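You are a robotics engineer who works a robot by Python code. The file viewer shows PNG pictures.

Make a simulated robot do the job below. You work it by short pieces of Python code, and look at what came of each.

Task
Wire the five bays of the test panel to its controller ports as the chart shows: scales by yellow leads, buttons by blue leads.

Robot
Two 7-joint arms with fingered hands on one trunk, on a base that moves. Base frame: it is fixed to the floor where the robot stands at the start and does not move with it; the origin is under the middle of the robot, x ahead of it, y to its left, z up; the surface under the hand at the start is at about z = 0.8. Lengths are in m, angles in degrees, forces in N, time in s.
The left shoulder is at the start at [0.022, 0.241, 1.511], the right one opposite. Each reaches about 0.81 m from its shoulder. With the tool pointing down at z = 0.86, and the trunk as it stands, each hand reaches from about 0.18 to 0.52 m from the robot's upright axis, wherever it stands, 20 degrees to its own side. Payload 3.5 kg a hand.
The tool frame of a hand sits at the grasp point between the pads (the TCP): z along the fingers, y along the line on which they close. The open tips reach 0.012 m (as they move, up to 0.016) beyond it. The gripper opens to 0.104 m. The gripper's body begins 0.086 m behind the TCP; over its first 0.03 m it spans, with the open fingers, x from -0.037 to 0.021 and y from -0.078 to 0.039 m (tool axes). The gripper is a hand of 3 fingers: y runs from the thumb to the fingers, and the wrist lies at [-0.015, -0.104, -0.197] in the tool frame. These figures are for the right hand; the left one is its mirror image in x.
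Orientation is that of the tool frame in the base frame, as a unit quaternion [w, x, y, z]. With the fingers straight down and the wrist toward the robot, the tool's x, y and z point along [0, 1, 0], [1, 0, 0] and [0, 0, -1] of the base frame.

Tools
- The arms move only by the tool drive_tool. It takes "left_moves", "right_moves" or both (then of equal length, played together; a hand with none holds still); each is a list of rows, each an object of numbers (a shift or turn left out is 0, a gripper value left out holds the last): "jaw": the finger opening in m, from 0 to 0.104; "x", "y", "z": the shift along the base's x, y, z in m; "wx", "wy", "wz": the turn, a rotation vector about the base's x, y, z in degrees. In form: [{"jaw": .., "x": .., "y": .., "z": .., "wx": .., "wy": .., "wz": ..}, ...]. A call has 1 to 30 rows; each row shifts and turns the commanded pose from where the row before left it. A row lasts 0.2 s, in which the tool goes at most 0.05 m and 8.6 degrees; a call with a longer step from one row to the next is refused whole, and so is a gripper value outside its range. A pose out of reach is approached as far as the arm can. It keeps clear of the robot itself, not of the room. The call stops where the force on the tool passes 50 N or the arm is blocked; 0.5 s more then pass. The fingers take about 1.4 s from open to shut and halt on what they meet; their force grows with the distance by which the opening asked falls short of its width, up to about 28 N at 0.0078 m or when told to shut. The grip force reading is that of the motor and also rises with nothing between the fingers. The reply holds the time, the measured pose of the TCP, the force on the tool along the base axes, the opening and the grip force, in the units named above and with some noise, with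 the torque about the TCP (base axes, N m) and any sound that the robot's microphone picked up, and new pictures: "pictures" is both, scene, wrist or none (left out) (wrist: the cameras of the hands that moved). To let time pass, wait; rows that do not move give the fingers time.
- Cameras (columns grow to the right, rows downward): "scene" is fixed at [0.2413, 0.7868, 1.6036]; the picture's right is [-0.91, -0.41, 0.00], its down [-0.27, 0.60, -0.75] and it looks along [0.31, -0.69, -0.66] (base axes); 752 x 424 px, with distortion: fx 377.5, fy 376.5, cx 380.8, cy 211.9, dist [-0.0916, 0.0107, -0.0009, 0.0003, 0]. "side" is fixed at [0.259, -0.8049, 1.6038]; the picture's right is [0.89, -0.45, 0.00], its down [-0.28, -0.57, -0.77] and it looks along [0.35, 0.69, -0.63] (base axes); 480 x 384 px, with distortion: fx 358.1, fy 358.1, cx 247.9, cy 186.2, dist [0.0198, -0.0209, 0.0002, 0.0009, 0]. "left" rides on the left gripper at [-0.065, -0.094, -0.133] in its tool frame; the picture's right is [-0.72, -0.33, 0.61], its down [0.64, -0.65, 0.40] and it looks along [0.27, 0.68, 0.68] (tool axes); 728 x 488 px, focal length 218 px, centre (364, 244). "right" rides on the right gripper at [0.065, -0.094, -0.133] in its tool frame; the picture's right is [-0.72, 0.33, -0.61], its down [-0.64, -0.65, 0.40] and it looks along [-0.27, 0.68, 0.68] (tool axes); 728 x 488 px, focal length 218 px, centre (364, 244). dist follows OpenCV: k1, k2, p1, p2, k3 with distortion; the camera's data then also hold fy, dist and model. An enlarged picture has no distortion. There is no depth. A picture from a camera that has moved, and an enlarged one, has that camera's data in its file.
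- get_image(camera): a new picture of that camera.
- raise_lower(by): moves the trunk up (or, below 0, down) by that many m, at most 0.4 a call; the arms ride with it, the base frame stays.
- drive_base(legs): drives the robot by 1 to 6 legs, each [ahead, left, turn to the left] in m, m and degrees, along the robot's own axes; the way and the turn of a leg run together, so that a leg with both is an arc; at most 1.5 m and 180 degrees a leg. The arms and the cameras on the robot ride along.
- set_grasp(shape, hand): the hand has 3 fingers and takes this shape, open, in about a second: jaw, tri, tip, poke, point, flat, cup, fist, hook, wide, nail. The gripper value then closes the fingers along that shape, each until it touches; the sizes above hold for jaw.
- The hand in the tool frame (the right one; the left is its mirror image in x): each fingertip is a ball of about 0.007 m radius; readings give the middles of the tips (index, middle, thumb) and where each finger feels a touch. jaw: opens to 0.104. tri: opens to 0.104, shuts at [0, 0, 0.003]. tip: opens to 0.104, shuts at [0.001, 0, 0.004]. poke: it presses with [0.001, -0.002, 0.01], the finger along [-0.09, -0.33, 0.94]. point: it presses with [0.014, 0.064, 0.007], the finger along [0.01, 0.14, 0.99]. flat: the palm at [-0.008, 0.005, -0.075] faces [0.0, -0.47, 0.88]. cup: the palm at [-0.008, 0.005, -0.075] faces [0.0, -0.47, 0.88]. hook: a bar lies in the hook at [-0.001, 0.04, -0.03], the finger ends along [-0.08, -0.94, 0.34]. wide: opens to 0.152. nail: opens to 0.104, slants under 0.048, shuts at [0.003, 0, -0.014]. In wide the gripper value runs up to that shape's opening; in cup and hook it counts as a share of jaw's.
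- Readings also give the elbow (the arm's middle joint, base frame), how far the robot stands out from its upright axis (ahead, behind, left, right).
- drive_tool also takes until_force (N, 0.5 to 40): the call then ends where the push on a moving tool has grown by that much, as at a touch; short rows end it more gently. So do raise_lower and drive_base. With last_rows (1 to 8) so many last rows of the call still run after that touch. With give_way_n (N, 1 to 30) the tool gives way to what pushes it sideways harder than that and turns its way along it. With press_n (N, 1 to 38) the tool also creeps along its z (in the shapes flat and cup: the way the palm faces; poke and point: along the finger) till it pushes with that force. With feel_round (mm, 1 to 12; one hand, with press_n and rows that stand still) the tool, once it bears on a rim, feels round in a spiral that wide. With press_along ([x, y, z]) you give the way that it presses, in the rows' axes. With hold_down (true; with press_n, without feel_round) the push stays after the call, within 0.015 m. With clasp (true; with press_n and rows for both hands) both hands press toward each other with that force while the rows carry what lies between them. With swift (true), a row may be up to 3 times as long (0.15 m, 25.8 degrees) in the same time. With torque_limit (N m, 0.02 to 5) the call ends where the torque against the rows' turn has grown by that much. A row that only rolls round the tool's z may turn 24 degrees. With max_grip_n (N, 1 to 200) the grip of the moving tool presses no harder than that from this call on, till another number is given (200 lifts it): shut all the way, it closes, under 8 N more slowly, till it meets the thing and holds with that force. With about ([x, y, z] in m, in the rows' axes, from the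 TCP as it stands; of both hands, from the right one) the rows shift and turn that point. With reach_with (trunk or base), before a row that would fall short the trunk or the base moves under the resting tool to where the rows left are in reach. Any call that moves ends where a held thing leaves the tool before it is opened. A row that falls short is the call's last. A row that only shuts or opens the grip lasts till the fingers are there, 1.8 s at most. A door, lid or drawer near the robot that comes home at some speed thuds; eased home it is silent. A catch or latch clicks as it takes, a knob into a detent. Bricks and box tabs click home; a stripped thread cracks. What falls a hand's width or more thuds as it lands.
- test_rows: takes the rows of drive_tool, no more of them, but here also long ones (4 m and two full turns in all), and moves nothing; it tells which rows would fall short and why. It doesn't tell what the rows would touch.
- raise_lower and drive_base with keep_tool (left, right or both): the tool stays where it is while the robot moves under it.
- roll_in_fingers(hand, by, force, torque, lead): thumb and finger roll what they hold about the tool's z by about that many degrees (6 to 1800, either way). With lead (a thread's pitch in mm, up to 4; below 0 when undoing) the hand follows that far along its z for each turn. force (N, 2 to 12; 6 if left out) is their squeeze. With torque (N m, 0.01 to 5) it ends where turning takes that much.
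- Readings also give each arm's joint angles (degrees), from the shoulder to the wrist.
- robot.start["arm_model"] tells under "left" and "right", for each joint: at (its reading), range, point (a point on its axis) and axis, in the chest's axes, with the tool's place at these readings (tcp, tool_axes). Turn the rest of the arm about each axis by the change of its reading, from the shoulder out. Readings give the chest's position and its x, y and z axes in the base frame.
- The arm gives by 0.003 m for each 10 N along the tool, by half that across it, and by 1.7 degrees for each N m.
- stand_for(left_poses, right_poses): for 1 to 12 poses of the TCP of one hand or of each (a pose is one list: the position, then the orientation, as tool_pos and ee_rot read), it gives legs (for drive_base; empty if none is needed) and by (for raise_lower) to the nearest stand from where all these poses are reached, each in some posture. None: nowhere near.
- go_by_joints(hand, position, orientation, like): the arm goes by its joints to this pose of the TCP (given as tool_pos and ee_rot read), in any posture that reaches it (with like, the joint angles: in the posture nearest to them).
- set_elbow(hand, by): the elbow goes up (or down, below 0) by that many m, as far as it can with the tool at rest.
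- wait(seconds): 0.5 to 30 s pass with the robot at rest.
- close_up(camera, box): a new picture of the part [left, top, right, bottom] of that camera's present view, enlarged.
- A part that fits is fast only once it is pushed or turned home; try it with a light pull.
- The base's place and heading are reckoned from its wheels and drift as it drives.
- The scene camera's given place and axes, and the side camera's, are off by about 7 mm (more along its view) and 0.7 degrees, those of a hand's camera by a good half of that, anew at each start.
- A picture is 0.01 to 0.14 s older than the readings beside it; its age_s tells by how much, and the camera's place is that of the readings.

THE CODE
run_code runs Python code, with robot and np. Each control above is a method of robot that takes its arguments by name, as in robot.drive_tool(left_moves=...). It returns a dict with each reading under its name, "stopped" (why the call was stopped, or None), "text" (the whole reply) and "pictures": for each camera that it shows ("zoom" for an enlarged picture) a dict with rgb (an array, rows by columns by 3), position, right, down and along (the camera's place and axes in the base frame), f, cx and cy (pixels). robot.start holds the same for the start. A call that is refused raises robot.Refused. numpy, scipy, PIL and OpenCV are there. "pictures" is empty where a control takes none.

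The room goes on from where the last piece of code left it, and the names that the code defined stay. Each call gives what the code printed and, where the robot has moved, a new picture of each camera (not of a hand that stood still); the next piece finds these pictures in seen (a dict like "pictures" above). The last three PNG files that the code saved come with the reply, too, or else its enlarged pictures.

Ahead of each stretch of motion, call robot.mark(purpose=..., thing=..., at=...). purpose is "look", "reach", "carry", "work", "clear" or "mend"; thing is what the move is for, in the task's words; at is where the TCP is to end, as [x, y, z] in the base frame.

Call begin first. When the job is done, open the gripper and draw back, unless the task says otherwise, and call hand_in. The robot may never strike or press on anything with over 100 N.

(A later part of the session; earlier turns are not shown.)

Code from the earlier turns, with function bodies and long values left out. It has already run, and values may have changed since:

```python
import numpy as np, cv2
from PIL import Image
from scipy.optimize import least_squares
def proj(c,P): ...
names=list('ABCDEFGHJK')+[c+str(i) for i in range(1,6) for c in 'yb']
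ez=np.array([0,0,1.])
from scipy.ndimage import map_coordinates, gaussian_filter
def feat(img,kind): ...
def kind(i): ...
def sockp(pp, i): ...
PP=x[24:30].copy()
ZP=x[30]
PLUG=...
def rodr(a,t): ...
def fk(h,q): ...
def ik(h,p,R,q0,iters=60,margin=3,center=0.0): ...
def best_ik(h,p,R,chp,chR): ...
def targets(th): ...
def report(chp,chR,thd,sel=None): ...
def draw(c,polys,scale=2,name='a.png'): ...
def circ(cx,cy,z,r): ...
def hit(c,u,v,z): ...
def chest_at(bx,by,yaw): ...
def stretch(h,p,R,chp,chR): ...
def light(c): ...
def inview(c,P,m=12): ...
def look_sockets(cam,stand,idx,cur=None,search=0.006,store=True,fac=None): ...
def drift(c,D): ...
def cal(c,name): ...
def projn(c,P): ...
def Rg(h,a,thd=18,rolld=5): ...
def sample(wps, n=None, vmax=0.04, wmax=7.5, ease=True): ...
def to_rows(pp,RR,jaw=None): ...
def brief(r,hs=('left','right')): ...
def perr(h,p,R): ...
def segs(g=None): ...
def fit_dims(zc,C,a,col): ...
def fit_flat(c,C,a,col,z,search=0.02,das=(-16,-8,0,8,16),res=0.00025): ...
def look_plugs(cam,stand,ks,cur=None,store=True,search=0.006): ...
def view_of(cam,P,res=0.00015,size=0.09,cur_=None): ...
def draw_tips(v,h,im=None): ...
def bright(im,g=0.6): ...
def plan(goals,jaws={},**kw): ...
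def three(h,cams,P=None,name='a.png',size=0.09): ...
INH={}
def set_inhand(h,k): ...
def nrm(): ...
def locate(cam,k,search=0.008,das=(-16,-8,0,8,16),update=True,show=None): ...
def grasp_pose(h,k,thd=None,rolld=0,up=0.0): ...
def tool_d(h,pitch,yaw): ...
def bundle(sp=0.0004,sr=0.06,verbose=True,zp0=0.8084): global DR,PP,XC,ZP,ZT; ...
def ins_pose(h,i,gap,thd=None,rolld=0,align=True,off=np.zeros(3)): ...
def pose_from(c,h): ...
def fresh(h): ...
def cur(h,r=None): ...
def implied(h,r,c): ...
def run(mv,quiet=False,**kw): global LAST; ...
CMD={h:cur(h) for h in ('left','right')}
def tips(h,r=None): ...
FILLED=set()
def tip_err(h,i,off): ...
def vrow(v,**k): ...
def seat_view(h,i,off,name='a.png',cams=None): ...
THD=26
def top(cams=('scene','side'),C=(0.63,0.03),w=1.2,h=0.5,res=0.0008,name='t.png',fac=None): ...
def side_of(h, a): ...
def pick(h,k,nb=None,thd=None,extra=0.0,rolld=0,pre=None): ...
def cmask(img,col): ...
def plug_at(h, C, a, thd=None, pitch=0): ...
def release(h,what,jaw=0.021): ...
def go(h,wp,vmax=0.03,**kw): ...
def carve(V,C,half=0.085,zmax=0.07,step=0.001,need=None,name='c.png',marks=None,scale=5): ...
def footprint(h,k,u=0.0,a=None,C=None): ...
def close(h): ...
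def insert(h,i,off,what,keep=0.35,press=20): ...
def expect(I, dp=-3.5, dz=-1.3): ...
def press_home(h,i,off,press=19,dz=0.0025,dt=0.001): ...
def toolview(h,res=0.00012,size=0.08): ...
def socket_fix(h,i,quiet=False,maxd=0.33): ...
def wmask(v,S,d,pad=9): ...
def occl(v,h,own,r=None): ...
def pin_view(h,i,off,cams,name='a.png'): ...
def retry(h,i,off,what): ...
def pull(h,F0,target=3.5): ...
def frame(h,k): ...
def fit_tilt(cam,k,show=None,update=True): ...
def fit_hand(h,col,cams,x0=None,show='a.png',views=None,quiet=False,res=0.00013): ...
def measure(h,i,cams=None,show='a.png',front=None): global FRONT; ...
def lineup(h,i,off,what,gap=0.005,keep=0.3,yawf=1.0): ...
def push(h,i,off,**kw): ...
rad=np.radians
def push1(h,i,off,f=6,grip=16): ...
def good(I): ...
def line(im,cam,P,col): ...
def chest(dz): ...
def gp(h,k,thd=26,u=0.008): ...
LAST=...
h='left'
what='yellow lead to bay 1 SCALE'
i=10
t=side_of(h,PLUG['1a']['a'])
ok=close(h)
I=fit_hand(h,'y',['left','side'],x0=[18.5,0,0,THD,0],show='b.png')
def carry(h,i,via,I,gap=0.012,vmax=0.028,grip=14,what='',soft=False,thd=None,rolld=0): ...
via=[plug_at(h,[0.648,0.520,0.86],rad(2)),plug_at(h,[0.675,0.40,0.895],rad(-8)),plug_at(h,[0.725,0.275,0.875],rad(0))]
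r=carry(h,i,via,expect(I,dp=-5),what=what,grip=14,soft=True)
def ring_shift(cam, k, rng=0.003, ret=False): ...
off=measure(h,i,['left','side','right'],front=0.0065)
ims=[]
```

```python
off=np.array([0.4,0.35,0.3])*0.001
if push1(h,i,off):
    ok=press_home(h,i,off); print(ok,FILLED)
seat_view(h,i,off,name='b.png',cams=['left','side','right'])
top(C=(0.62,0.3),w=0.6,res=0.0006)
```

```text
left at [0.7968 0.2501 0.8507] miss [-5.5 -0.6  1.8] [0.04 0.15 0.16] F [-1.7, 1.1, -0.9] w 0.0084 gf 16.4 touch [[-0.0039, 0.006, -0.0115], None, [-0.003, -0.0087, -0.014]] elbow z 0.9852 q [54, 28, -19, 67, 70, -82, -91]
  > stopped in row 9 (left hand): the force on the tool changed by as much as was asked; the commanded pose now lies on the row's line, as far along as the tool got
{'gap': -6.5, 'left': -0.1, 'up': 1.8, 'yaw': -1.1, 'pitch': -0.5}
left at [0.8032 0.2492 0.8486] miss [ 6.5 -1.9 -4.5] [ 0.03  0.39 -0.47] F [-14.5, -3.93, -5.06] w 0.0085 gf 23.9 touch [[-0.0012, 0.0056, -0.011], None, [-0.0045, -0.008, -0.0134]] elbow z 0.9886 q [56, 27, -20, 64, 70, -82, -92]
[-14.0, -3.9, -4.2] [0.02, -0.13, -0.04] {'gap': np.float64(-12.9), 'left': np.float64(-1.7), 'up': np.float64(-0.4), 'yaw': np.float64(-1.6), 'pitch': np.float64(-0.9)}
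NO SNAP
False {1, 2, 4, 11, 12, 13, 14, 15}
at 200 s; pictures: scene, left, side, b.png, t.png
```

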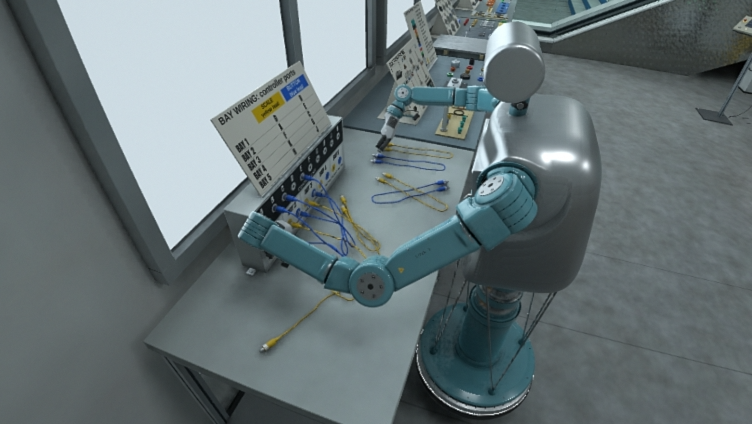

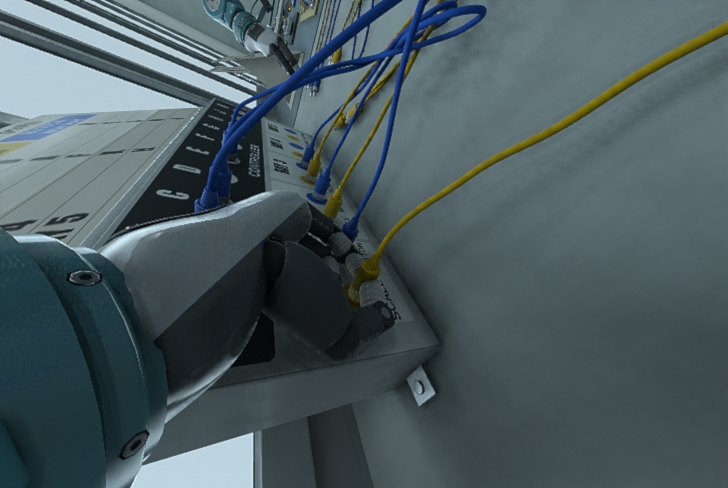

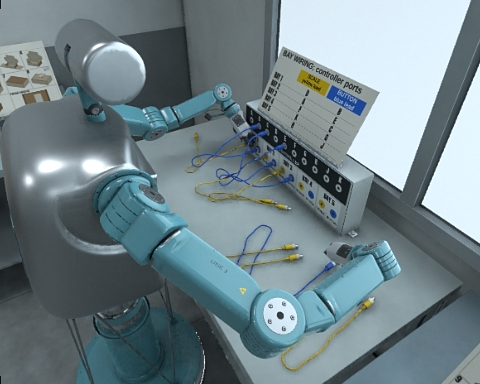

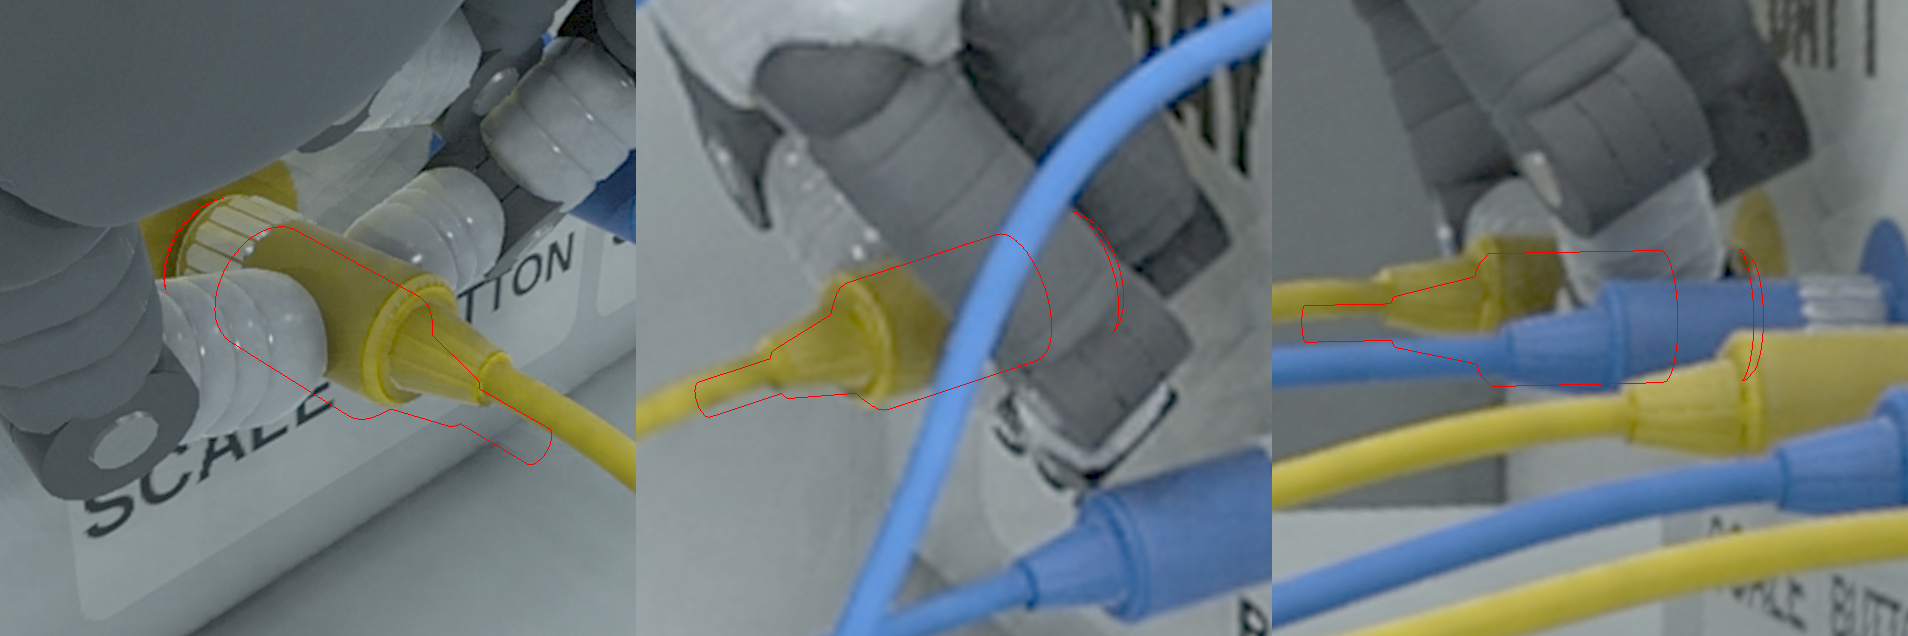

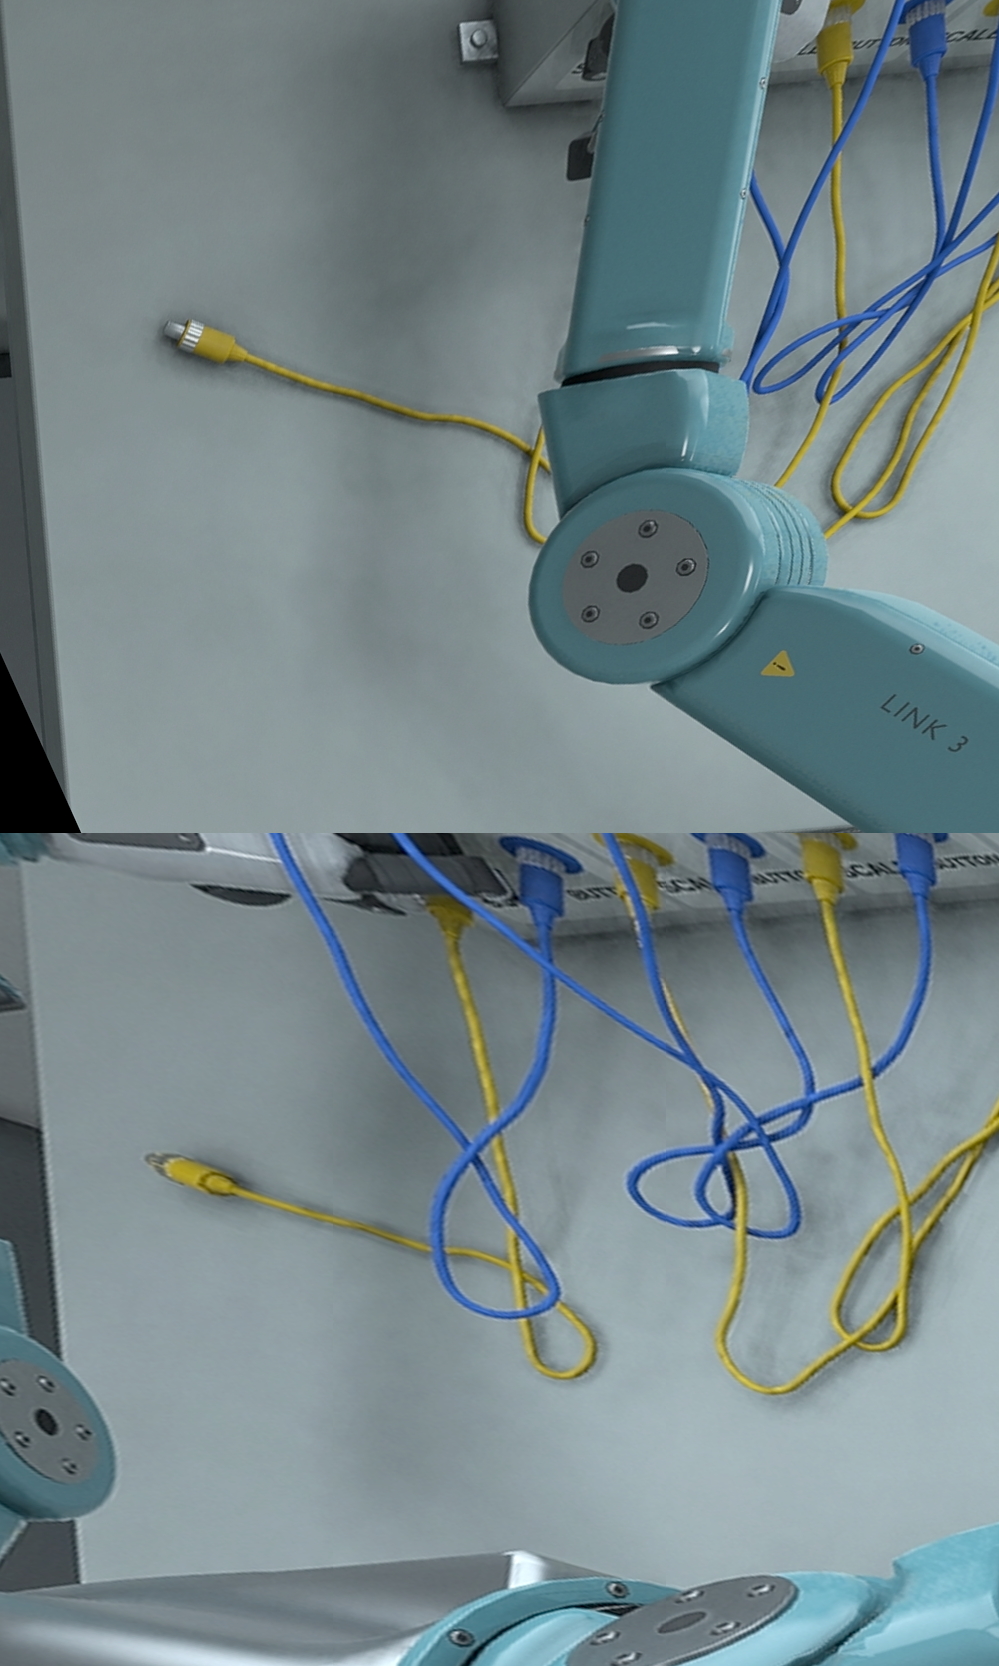

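```python
ok=press_home(h,i,off,press=21,dz=-0.0025,dt=0.0); print(ok,FILLED)
seat_view(h,i,off,name='b.png',cams=['left','side','right'])
```

```text
left at [0.8058 0.2501 0.8477] miss [2.6 0.9 1.5] [ 0.03 -0.08 -0.13] F [-18.12, -3.0, -2.7] w 0.0087 gf 23.6 touch [[-0.0031, 0.0066, -0.0123], [0.0191, 0.0239, -0.0274], [-0.0052, -0.0078, -0.0149]] elbow z 0.9903 q [57, 26, -20, 62, 70, -81, -94]
  > heard: snap
[-19.3, -1.5, -1.7] [0.0, -0.24, -0.02] {'gap': np.float64(-15.6), 'left': np.float64(-1.1), 'up': np.float64(-1.3), 'yaw': np.float64(-1.7), 'pitch': np.float64(-0.8)}
pull 3.0 w 0.0077
True {1, 2, 4, 10, 11, 12, 13, 14, 15}
at 203 s; pictures: scene, side, b.png
```

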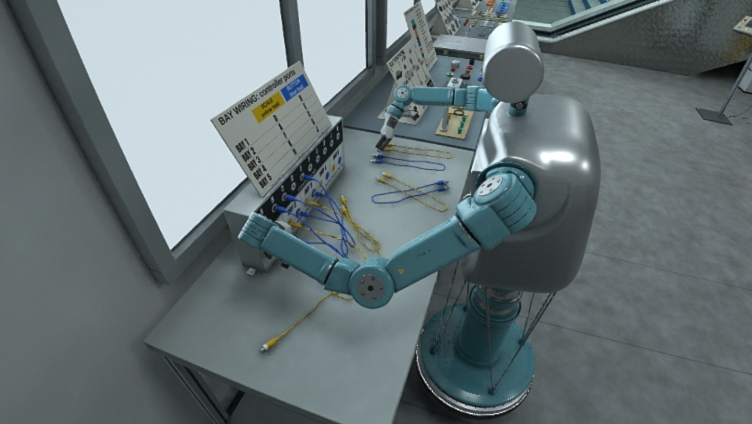

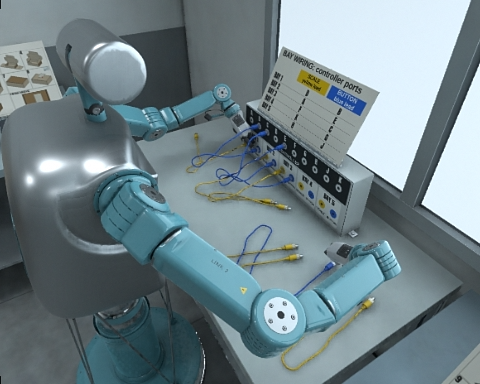

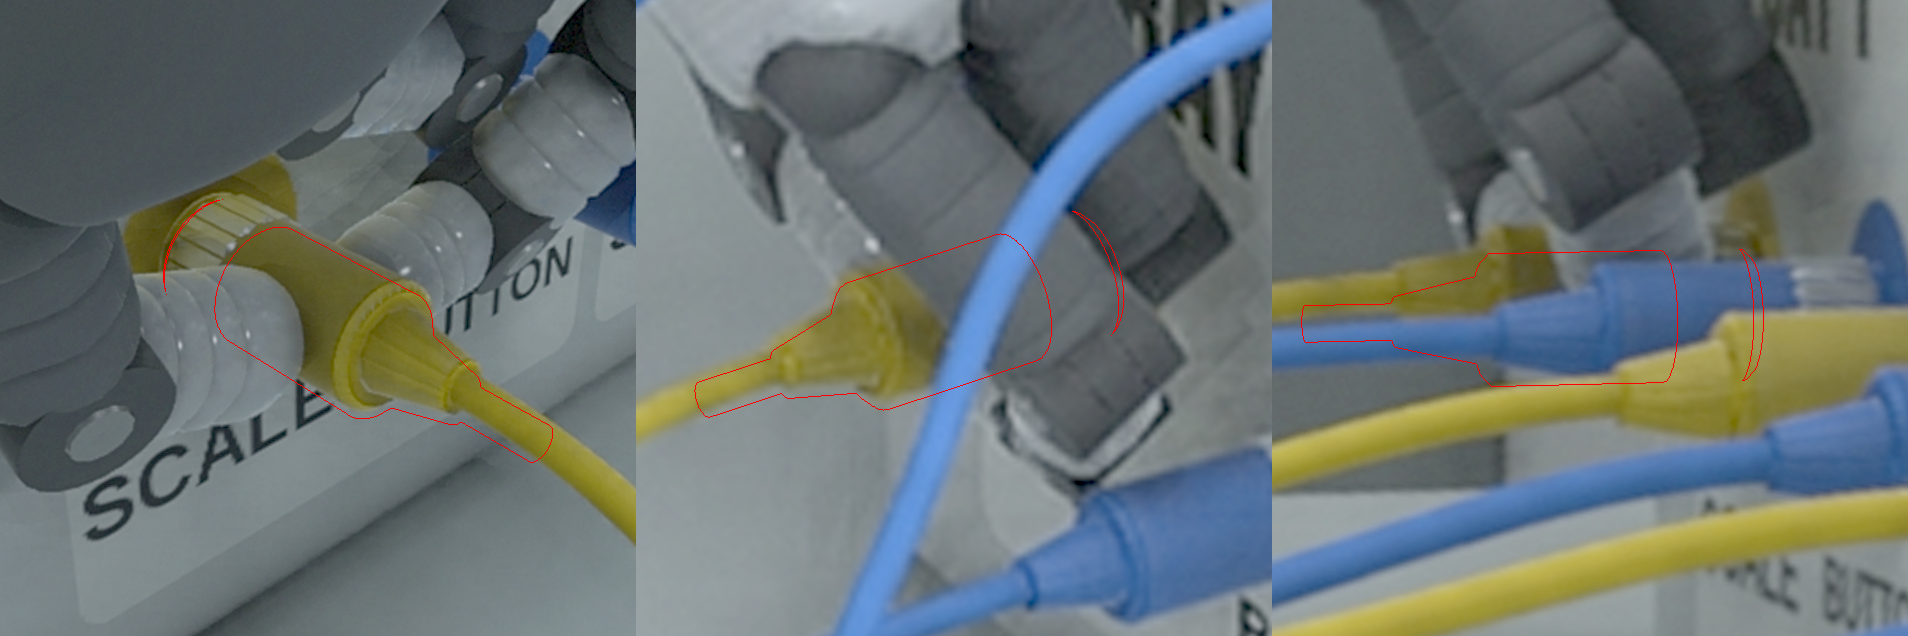

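```python
FRONT=-0.001
PLUG['1b']['C']=np.array([0.664,0.474,ZP]); PLUG['1b']['a']=rad(72)
f,im=locate('scene','1b',search=0.012,das=(-12,-6,0,6,12),show='b.png')
n=nrm(); l=np.cross(ez,n); p,R=CMD['left']
g=grasp_pose('left','1b',up=0.045)
wp0=[(p-0.008*n+0.014*ez,R),(p-0.035*n+0.034*ez+0.014*l,R)]
mid=[plug_at('left',[0.71,0.37,0.90],rad(38))]
t=robot.test_rows(**plan({'left':wp0+mid+[g,grasp_pose('left','1b')]},vmax=0.042))['text']; print(t)
if 'every row is in reach' in t and f['err']<0.2:
    release('left',what,0.022)
    robot.mark(purpose='reach',thing='other plug of the yellow lead of bay 1',at=grasp_pose('left','1b')[0].tolist())
    r=go('left',wp0+mid+[g],vmax=0.042)
    f,im=locate('left','1b',search=0.005,das=(-6,0,6),show='a.png')
```

```text
1b scene C [0.6631 0.4777 0.8084] moved [-0.9  3.7] a 69.9 err 0.07
every row is in reach
left fingertips at the last pose, as now bent (base frame): [[0.669, 0.469, 0.81], [0.654, 0.467, 0.855], [0.647, 0.477, 0.81]]
left at [0.6619 0.4833 0.8424] miss [-3.   1.8  0.8] [ 0.1  -0.03  0.15] F [-0.7, -0.4, 0.2] w 0.0231 gf 0.1 touch None elbow z 0.9465 q [13, 43, 13, 102, 42, -67, -35]
1b left C [0.6643 0.4776 0.8084] moved [ 1.2 -0.1] a 70.2 err 0.06
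at 208 s; pictures: scene, left, side, b.png, a.png
```

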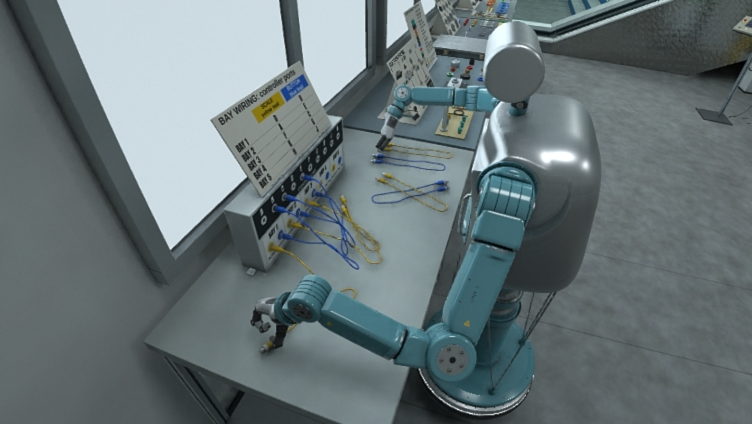

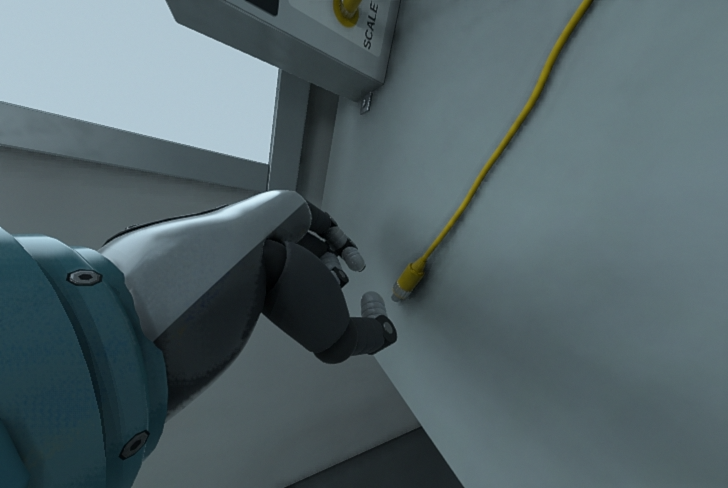

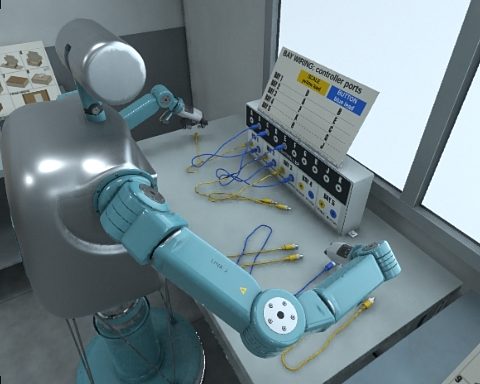

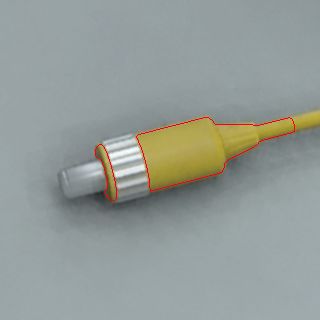

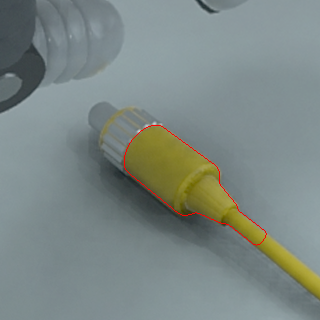

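```python
def carry(h,i,via,I,gap=0.012,vmax=0.028,grip=14,what='',soft=False,thd=None,rolld=0,pre=(0.022,0.002)):
    INH[h]=I; g=ins_pose(h,i,gap,thd,rolld); g=(g[0]+0.0015*ez,g[1]); p0,R0=CMD[h]
    robot.mark(purpose='carry',thing=what,at=g[0].tolist())
    wp=list(via)+[(g[0]-pre[0]*nrm()+pre[1]*ez,g[1]),g]
    rows=([dict(z=0.001),dict(z=0.001),dict(z=0.003)] if soft else [dict(z=0.005)])+to_rows(*sample([(p0+0.005*ez,R0)]+wp,vmax=vmax))
    t=robot.test_rows(**{h+'_moves':rows})['text']
    if 'every row is in reach' not in t: print(t); return None
    return run({h+'_moves':rows},max_grip_n=grip)
h='left'; what='yellow lead of bay 1 to port D'; i=3
ok=pick(h,'1b'); print(ok)
I=fit_hand(h,'y',['left','scene'],x0=[18.5,0,0,THD,0],show='b.png')
if ok and good(I):
    via=[plug_at(h,[0.657,0.462,0.865],rad(64)),plug_at(h,[0.645,0.33,0.97],rad(36)),plug_at(h,[0.675,0.18,1.012],rad(12)),plug_at(h,[0.738,0.098,0.998],rad(5),thd=20)]
    r=carry(h,i,via,expect(I,dp=-7),what=what,grip=14,pre=(0.013,0.008))
    if r: off=measure(h,i,['left','side'])
```

```text
left at [0.666  0.4814 0.7973] miss [-0.1 -0.1 -1.2] [ 0.    0.1  -0.29] F [0.6, -0.2, -0.6] w 0.0231 gf 0.2 touch None elbow z 0.9334 q [12, 40, 10, 97, 39, -60, -37]
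left at [0.6656 0.4811 0.7967] miss [-0.4 -0.3 -0.6] [-0.03 -0.17  0.06] F [0.05, -0.03, 1.75] w 0.0107 gf 6.6 touch [[-0.0045, 0.0061, -0.011], None, [-0.0026, -0.0078, -0.0145]] elbow z 0.9331 q [11, 40, 10, 96, 39, -60, -37]
tips over table [6.1 8.5]
True
in hand left ['left', 'scene'] [18.0, 0.2, 0.9, 26.5, -1.4, -0.4, 0.3] err [0.082, 0.286] tip [24.2 -1.7 -2.1]
left at [0.7912 0.0929 0.9481] miss [ 1.8  0.6 -1.7] [-0.03  0.04  0.11] F [-0.5, 1.2, 0.0] w 0.0083 gf 6.0 touch [[-0.0017, 0.0066, -0.0121], None, [-0.003, -0.0077, -0.014]] elbow z 1.015 q [66, 19, -33, 80, 67, -85, -60]
in hand left ['left', 'side'] [18.8, 0.1, 0.2, 18.8, -1.1, -0.0, 0.5] err [0.119, 0.051] tip [26.  -1.5 -4.9]
rings [('B', 15), ('C', 37), ('b1', 24), ('y2', 37), ('b2', 23), ('y3', 37), ('b3', 26)] -> socket offset [0.48 0.47 0.25] median 0.07
{'gap': 10.5, 'left': -0.1, 'up': 0.5, 'yaw': -0.2, 'pitch': 0.7}
at 216 s; pictures: scene, left, side, b.png, a.png
```

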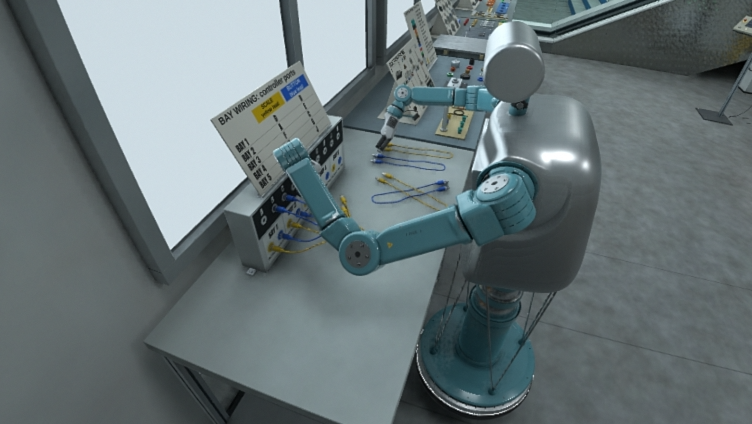

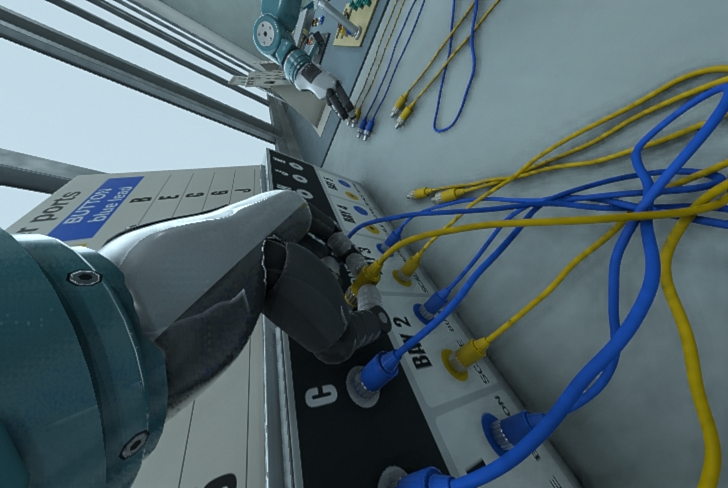

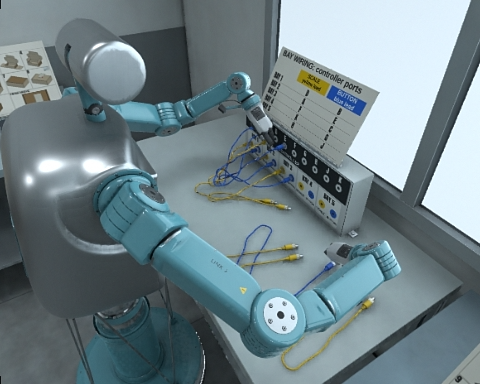

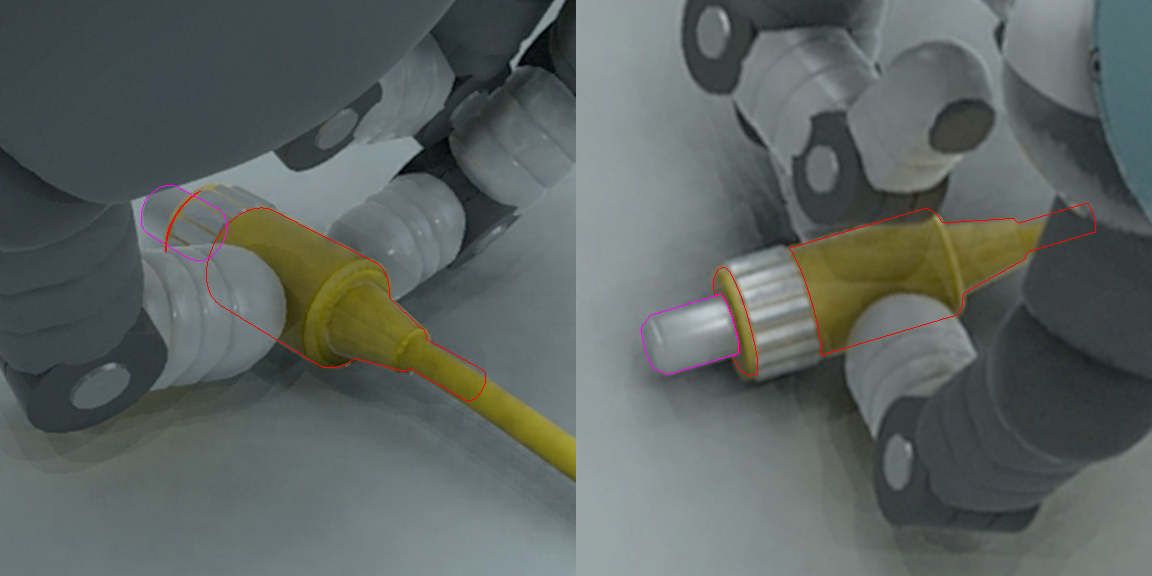

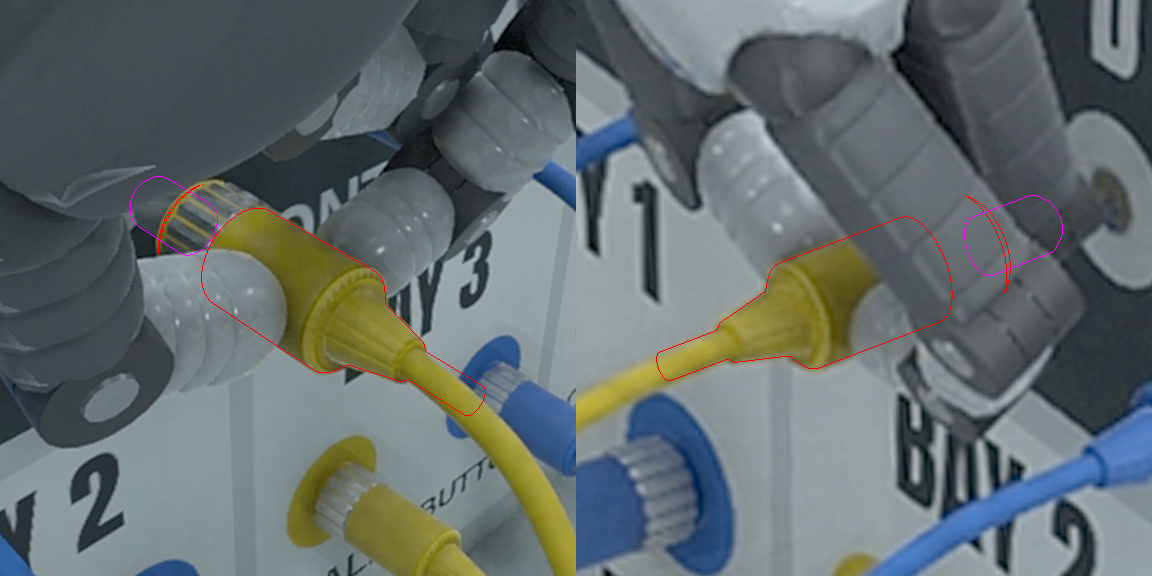

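```python
def push(h,i,off,what=None,press=20):
    if what: robot.mark(purpose='work',thing=what,at=(cur(h)[0]+(tip_err(h,i,off)['gap']*0.001+0.011)*nrm()).tolist())
    if not push1(h,i,off): print('NOT IN THE HOLE'); return False
    e=tip_err(h,i,off)
    return press_home(h,i,off,press=press,dz=float(np.clip(1.5-e['up'],-0.5,2.5))*0.001,dt=0.0003)
ok=push(h,i,off,what); print(ok,FILLED)
seat_view(h,i,off,name='b.png',cams=['left','side','right'])
top(C=(0.66,-0.05),w=0.5,h=0.4,res=0.0005)
```

```text
left at [0.8089 0.0942 0.9469] miss [-4.7 -0.7 -0.7] [-0.04 -0.06  0.25] F [-2.0, 1.6, 0.6] w 0.0088 gf 16.0 touch [[-0.0031, 0.0054, -0.0116], None, [-0.0038, -0.0085, -0.0146]] elbow z 1.0245 q [68, 17, -33, 74, 67, -84, -63]
  > stopped in row 9 (left hand): the force on the tool changed by as much as was asked; the commanded pose now lies on the row's line, as far along as the tool got
{'gap': -7.3, 'left': -0.2, 'up': -0.6, 'yaw': 0.0, 'pitch': 0.8}
left at [0.8146 0.0929 0.9487] miss [ 5.7 -1.6 -0.3] [-0.02  0.23 -0.36] F [-12.16, -1.72, -2.33] w 0.008 gf 24.1 touch [[-0.0011, 0.0058, -0.0106], None, [-0.0042, -0.0085, -0.0134]] elbow z 1.0285 q [70, 16, -33, 70, 67, -84, -65]
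  > heard: snap
[-15.4, -2.1, -3.4] [0.01, -0.12, -0.05] {'gap': np.float64(-12.8), 'left': np.float64(-2.1), 'up': np.float64(1.0), 'yaw': np.float64(-0.3), 'pitch': np.float64(0.5)}
pull 3.1 w 0.0073
True {1, 2, 3, 4, 10, 11, 12, 13, 14, 15}
at 222 s; pictures: scene, left, side, b.png, t.png
```

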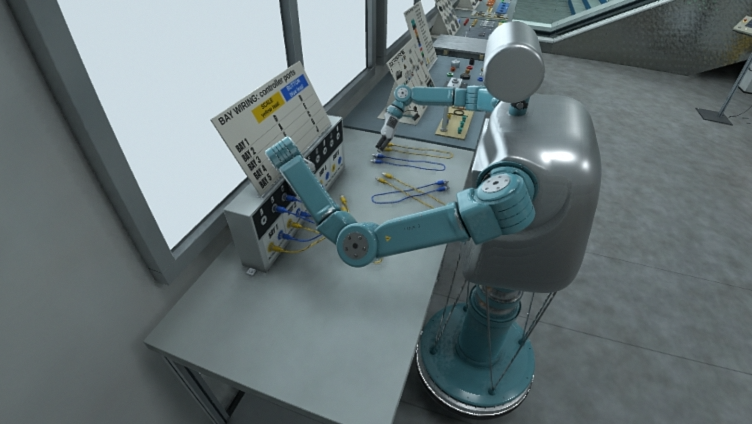

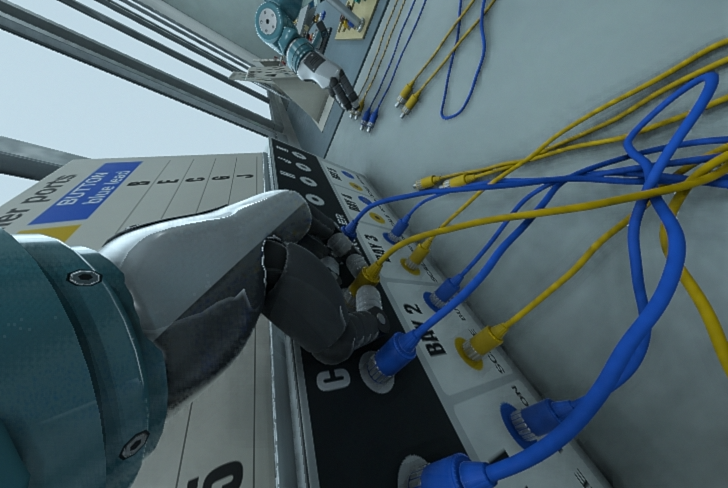

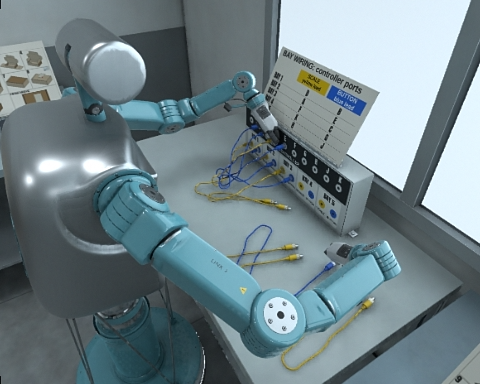

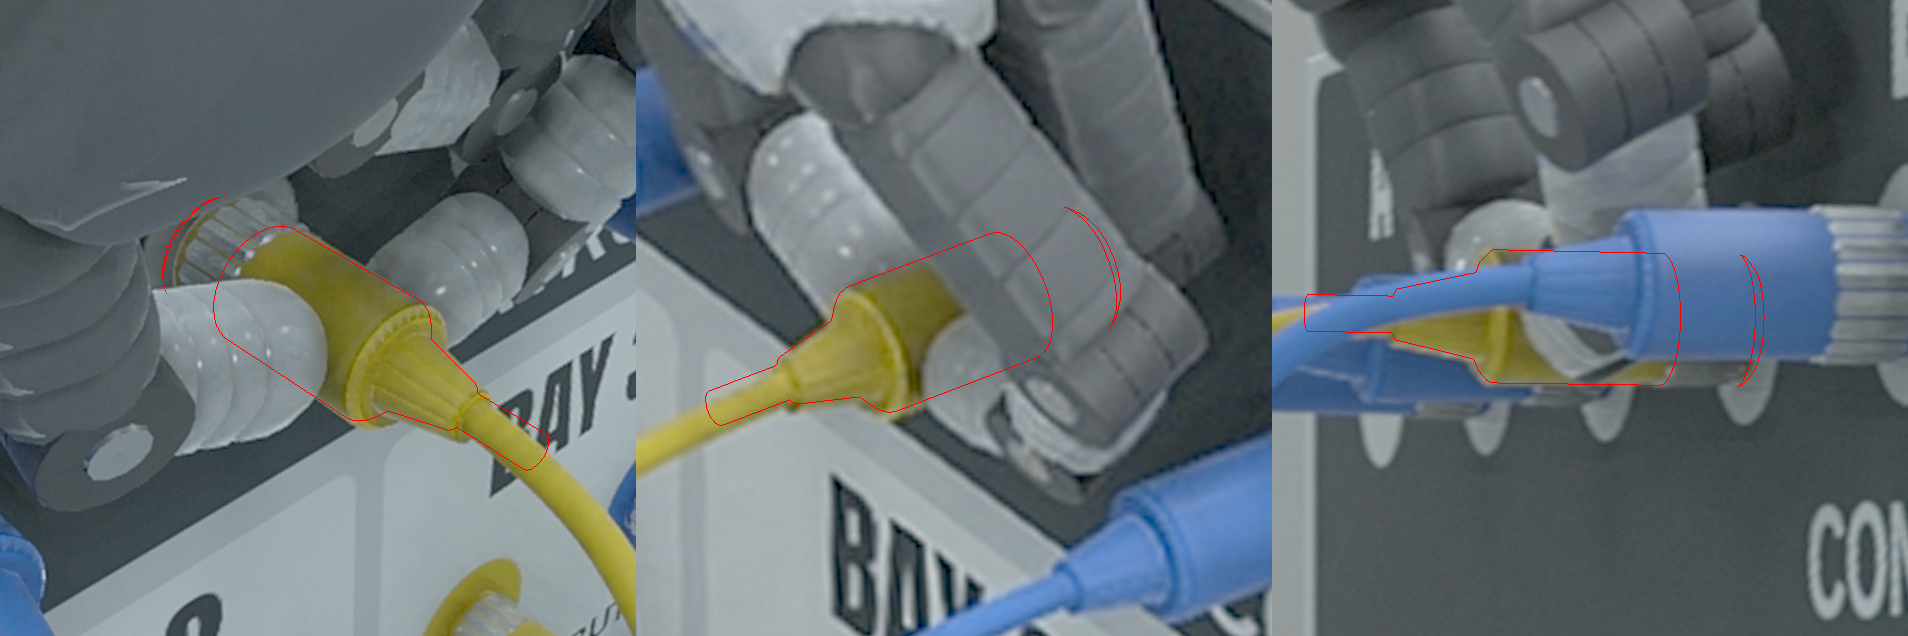

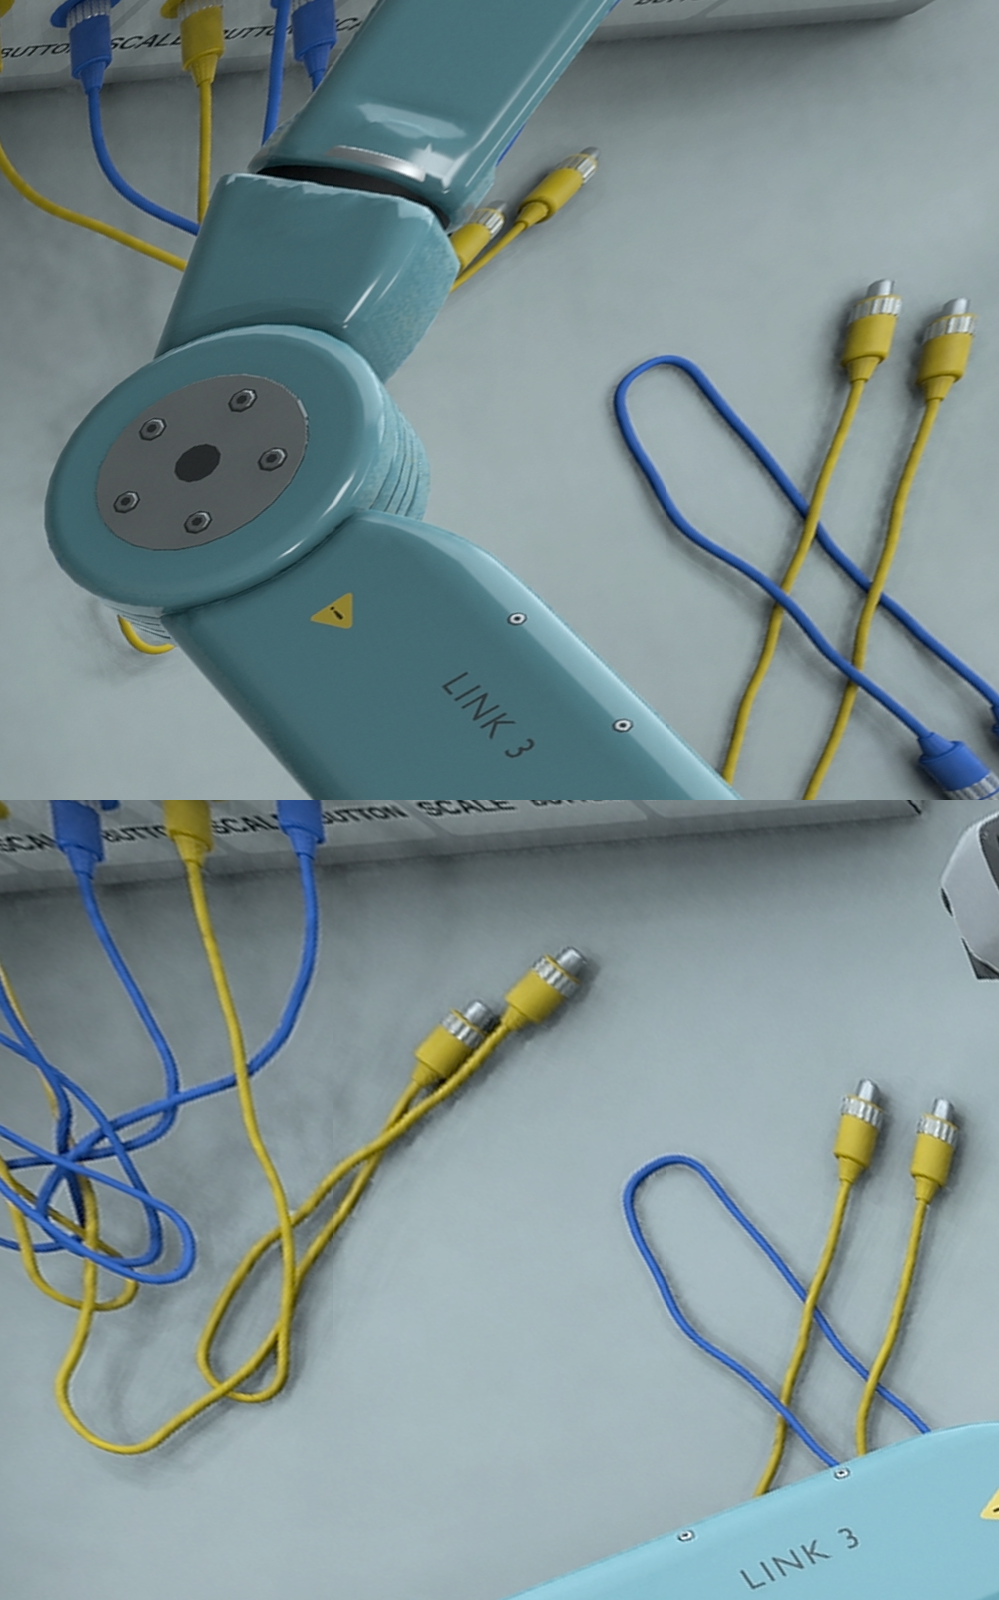

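```python
FRONT=-0.001; ims=[]
PLUG['5b']['C']=np.array([0.739,-0.028,ZP]); PLUG['5b']['a']=rad(-42)
for cam,k in (('side','6a'),('scene','6a'),('side','5b'),('left','5b')):
    f,im=locate(cam,k,search=0.008,das=(-10,-5,0,5,10),update=(cam=='side')); ims.append(cv2.resize(im,(450,450)))
Image.fromarray(np.hstack(ims)).save('a.png')
vs=[view_of(c,np.array([0.64,0.04,0.82]),res=0.0003,size=0.27)[0] for c in ('side','left')]
Image.fromarray(np.hstack([bright(v['rgb']) for v in vs])).save('b.png')
```

```text
6a side C [ 0.763  -0.0744  0.8084] moved [-1.9  0.5] a -44.1 err 0.06
6a scene C [ 0.7632 -0.0748  0.8084] moved [ 0.2 -0.3] a -44.6 err 0.06
5b side C [ 0.7355 -0.0295  0.8084] moved [-3.5 -1.5] a -41.5 err 0.32
5b left C [ 0.7322 -0.0336  0.8084] moved [-3.3 -4.1] a -52.7 err 0.37
at 222 s; pictures: a.png, b.png
```

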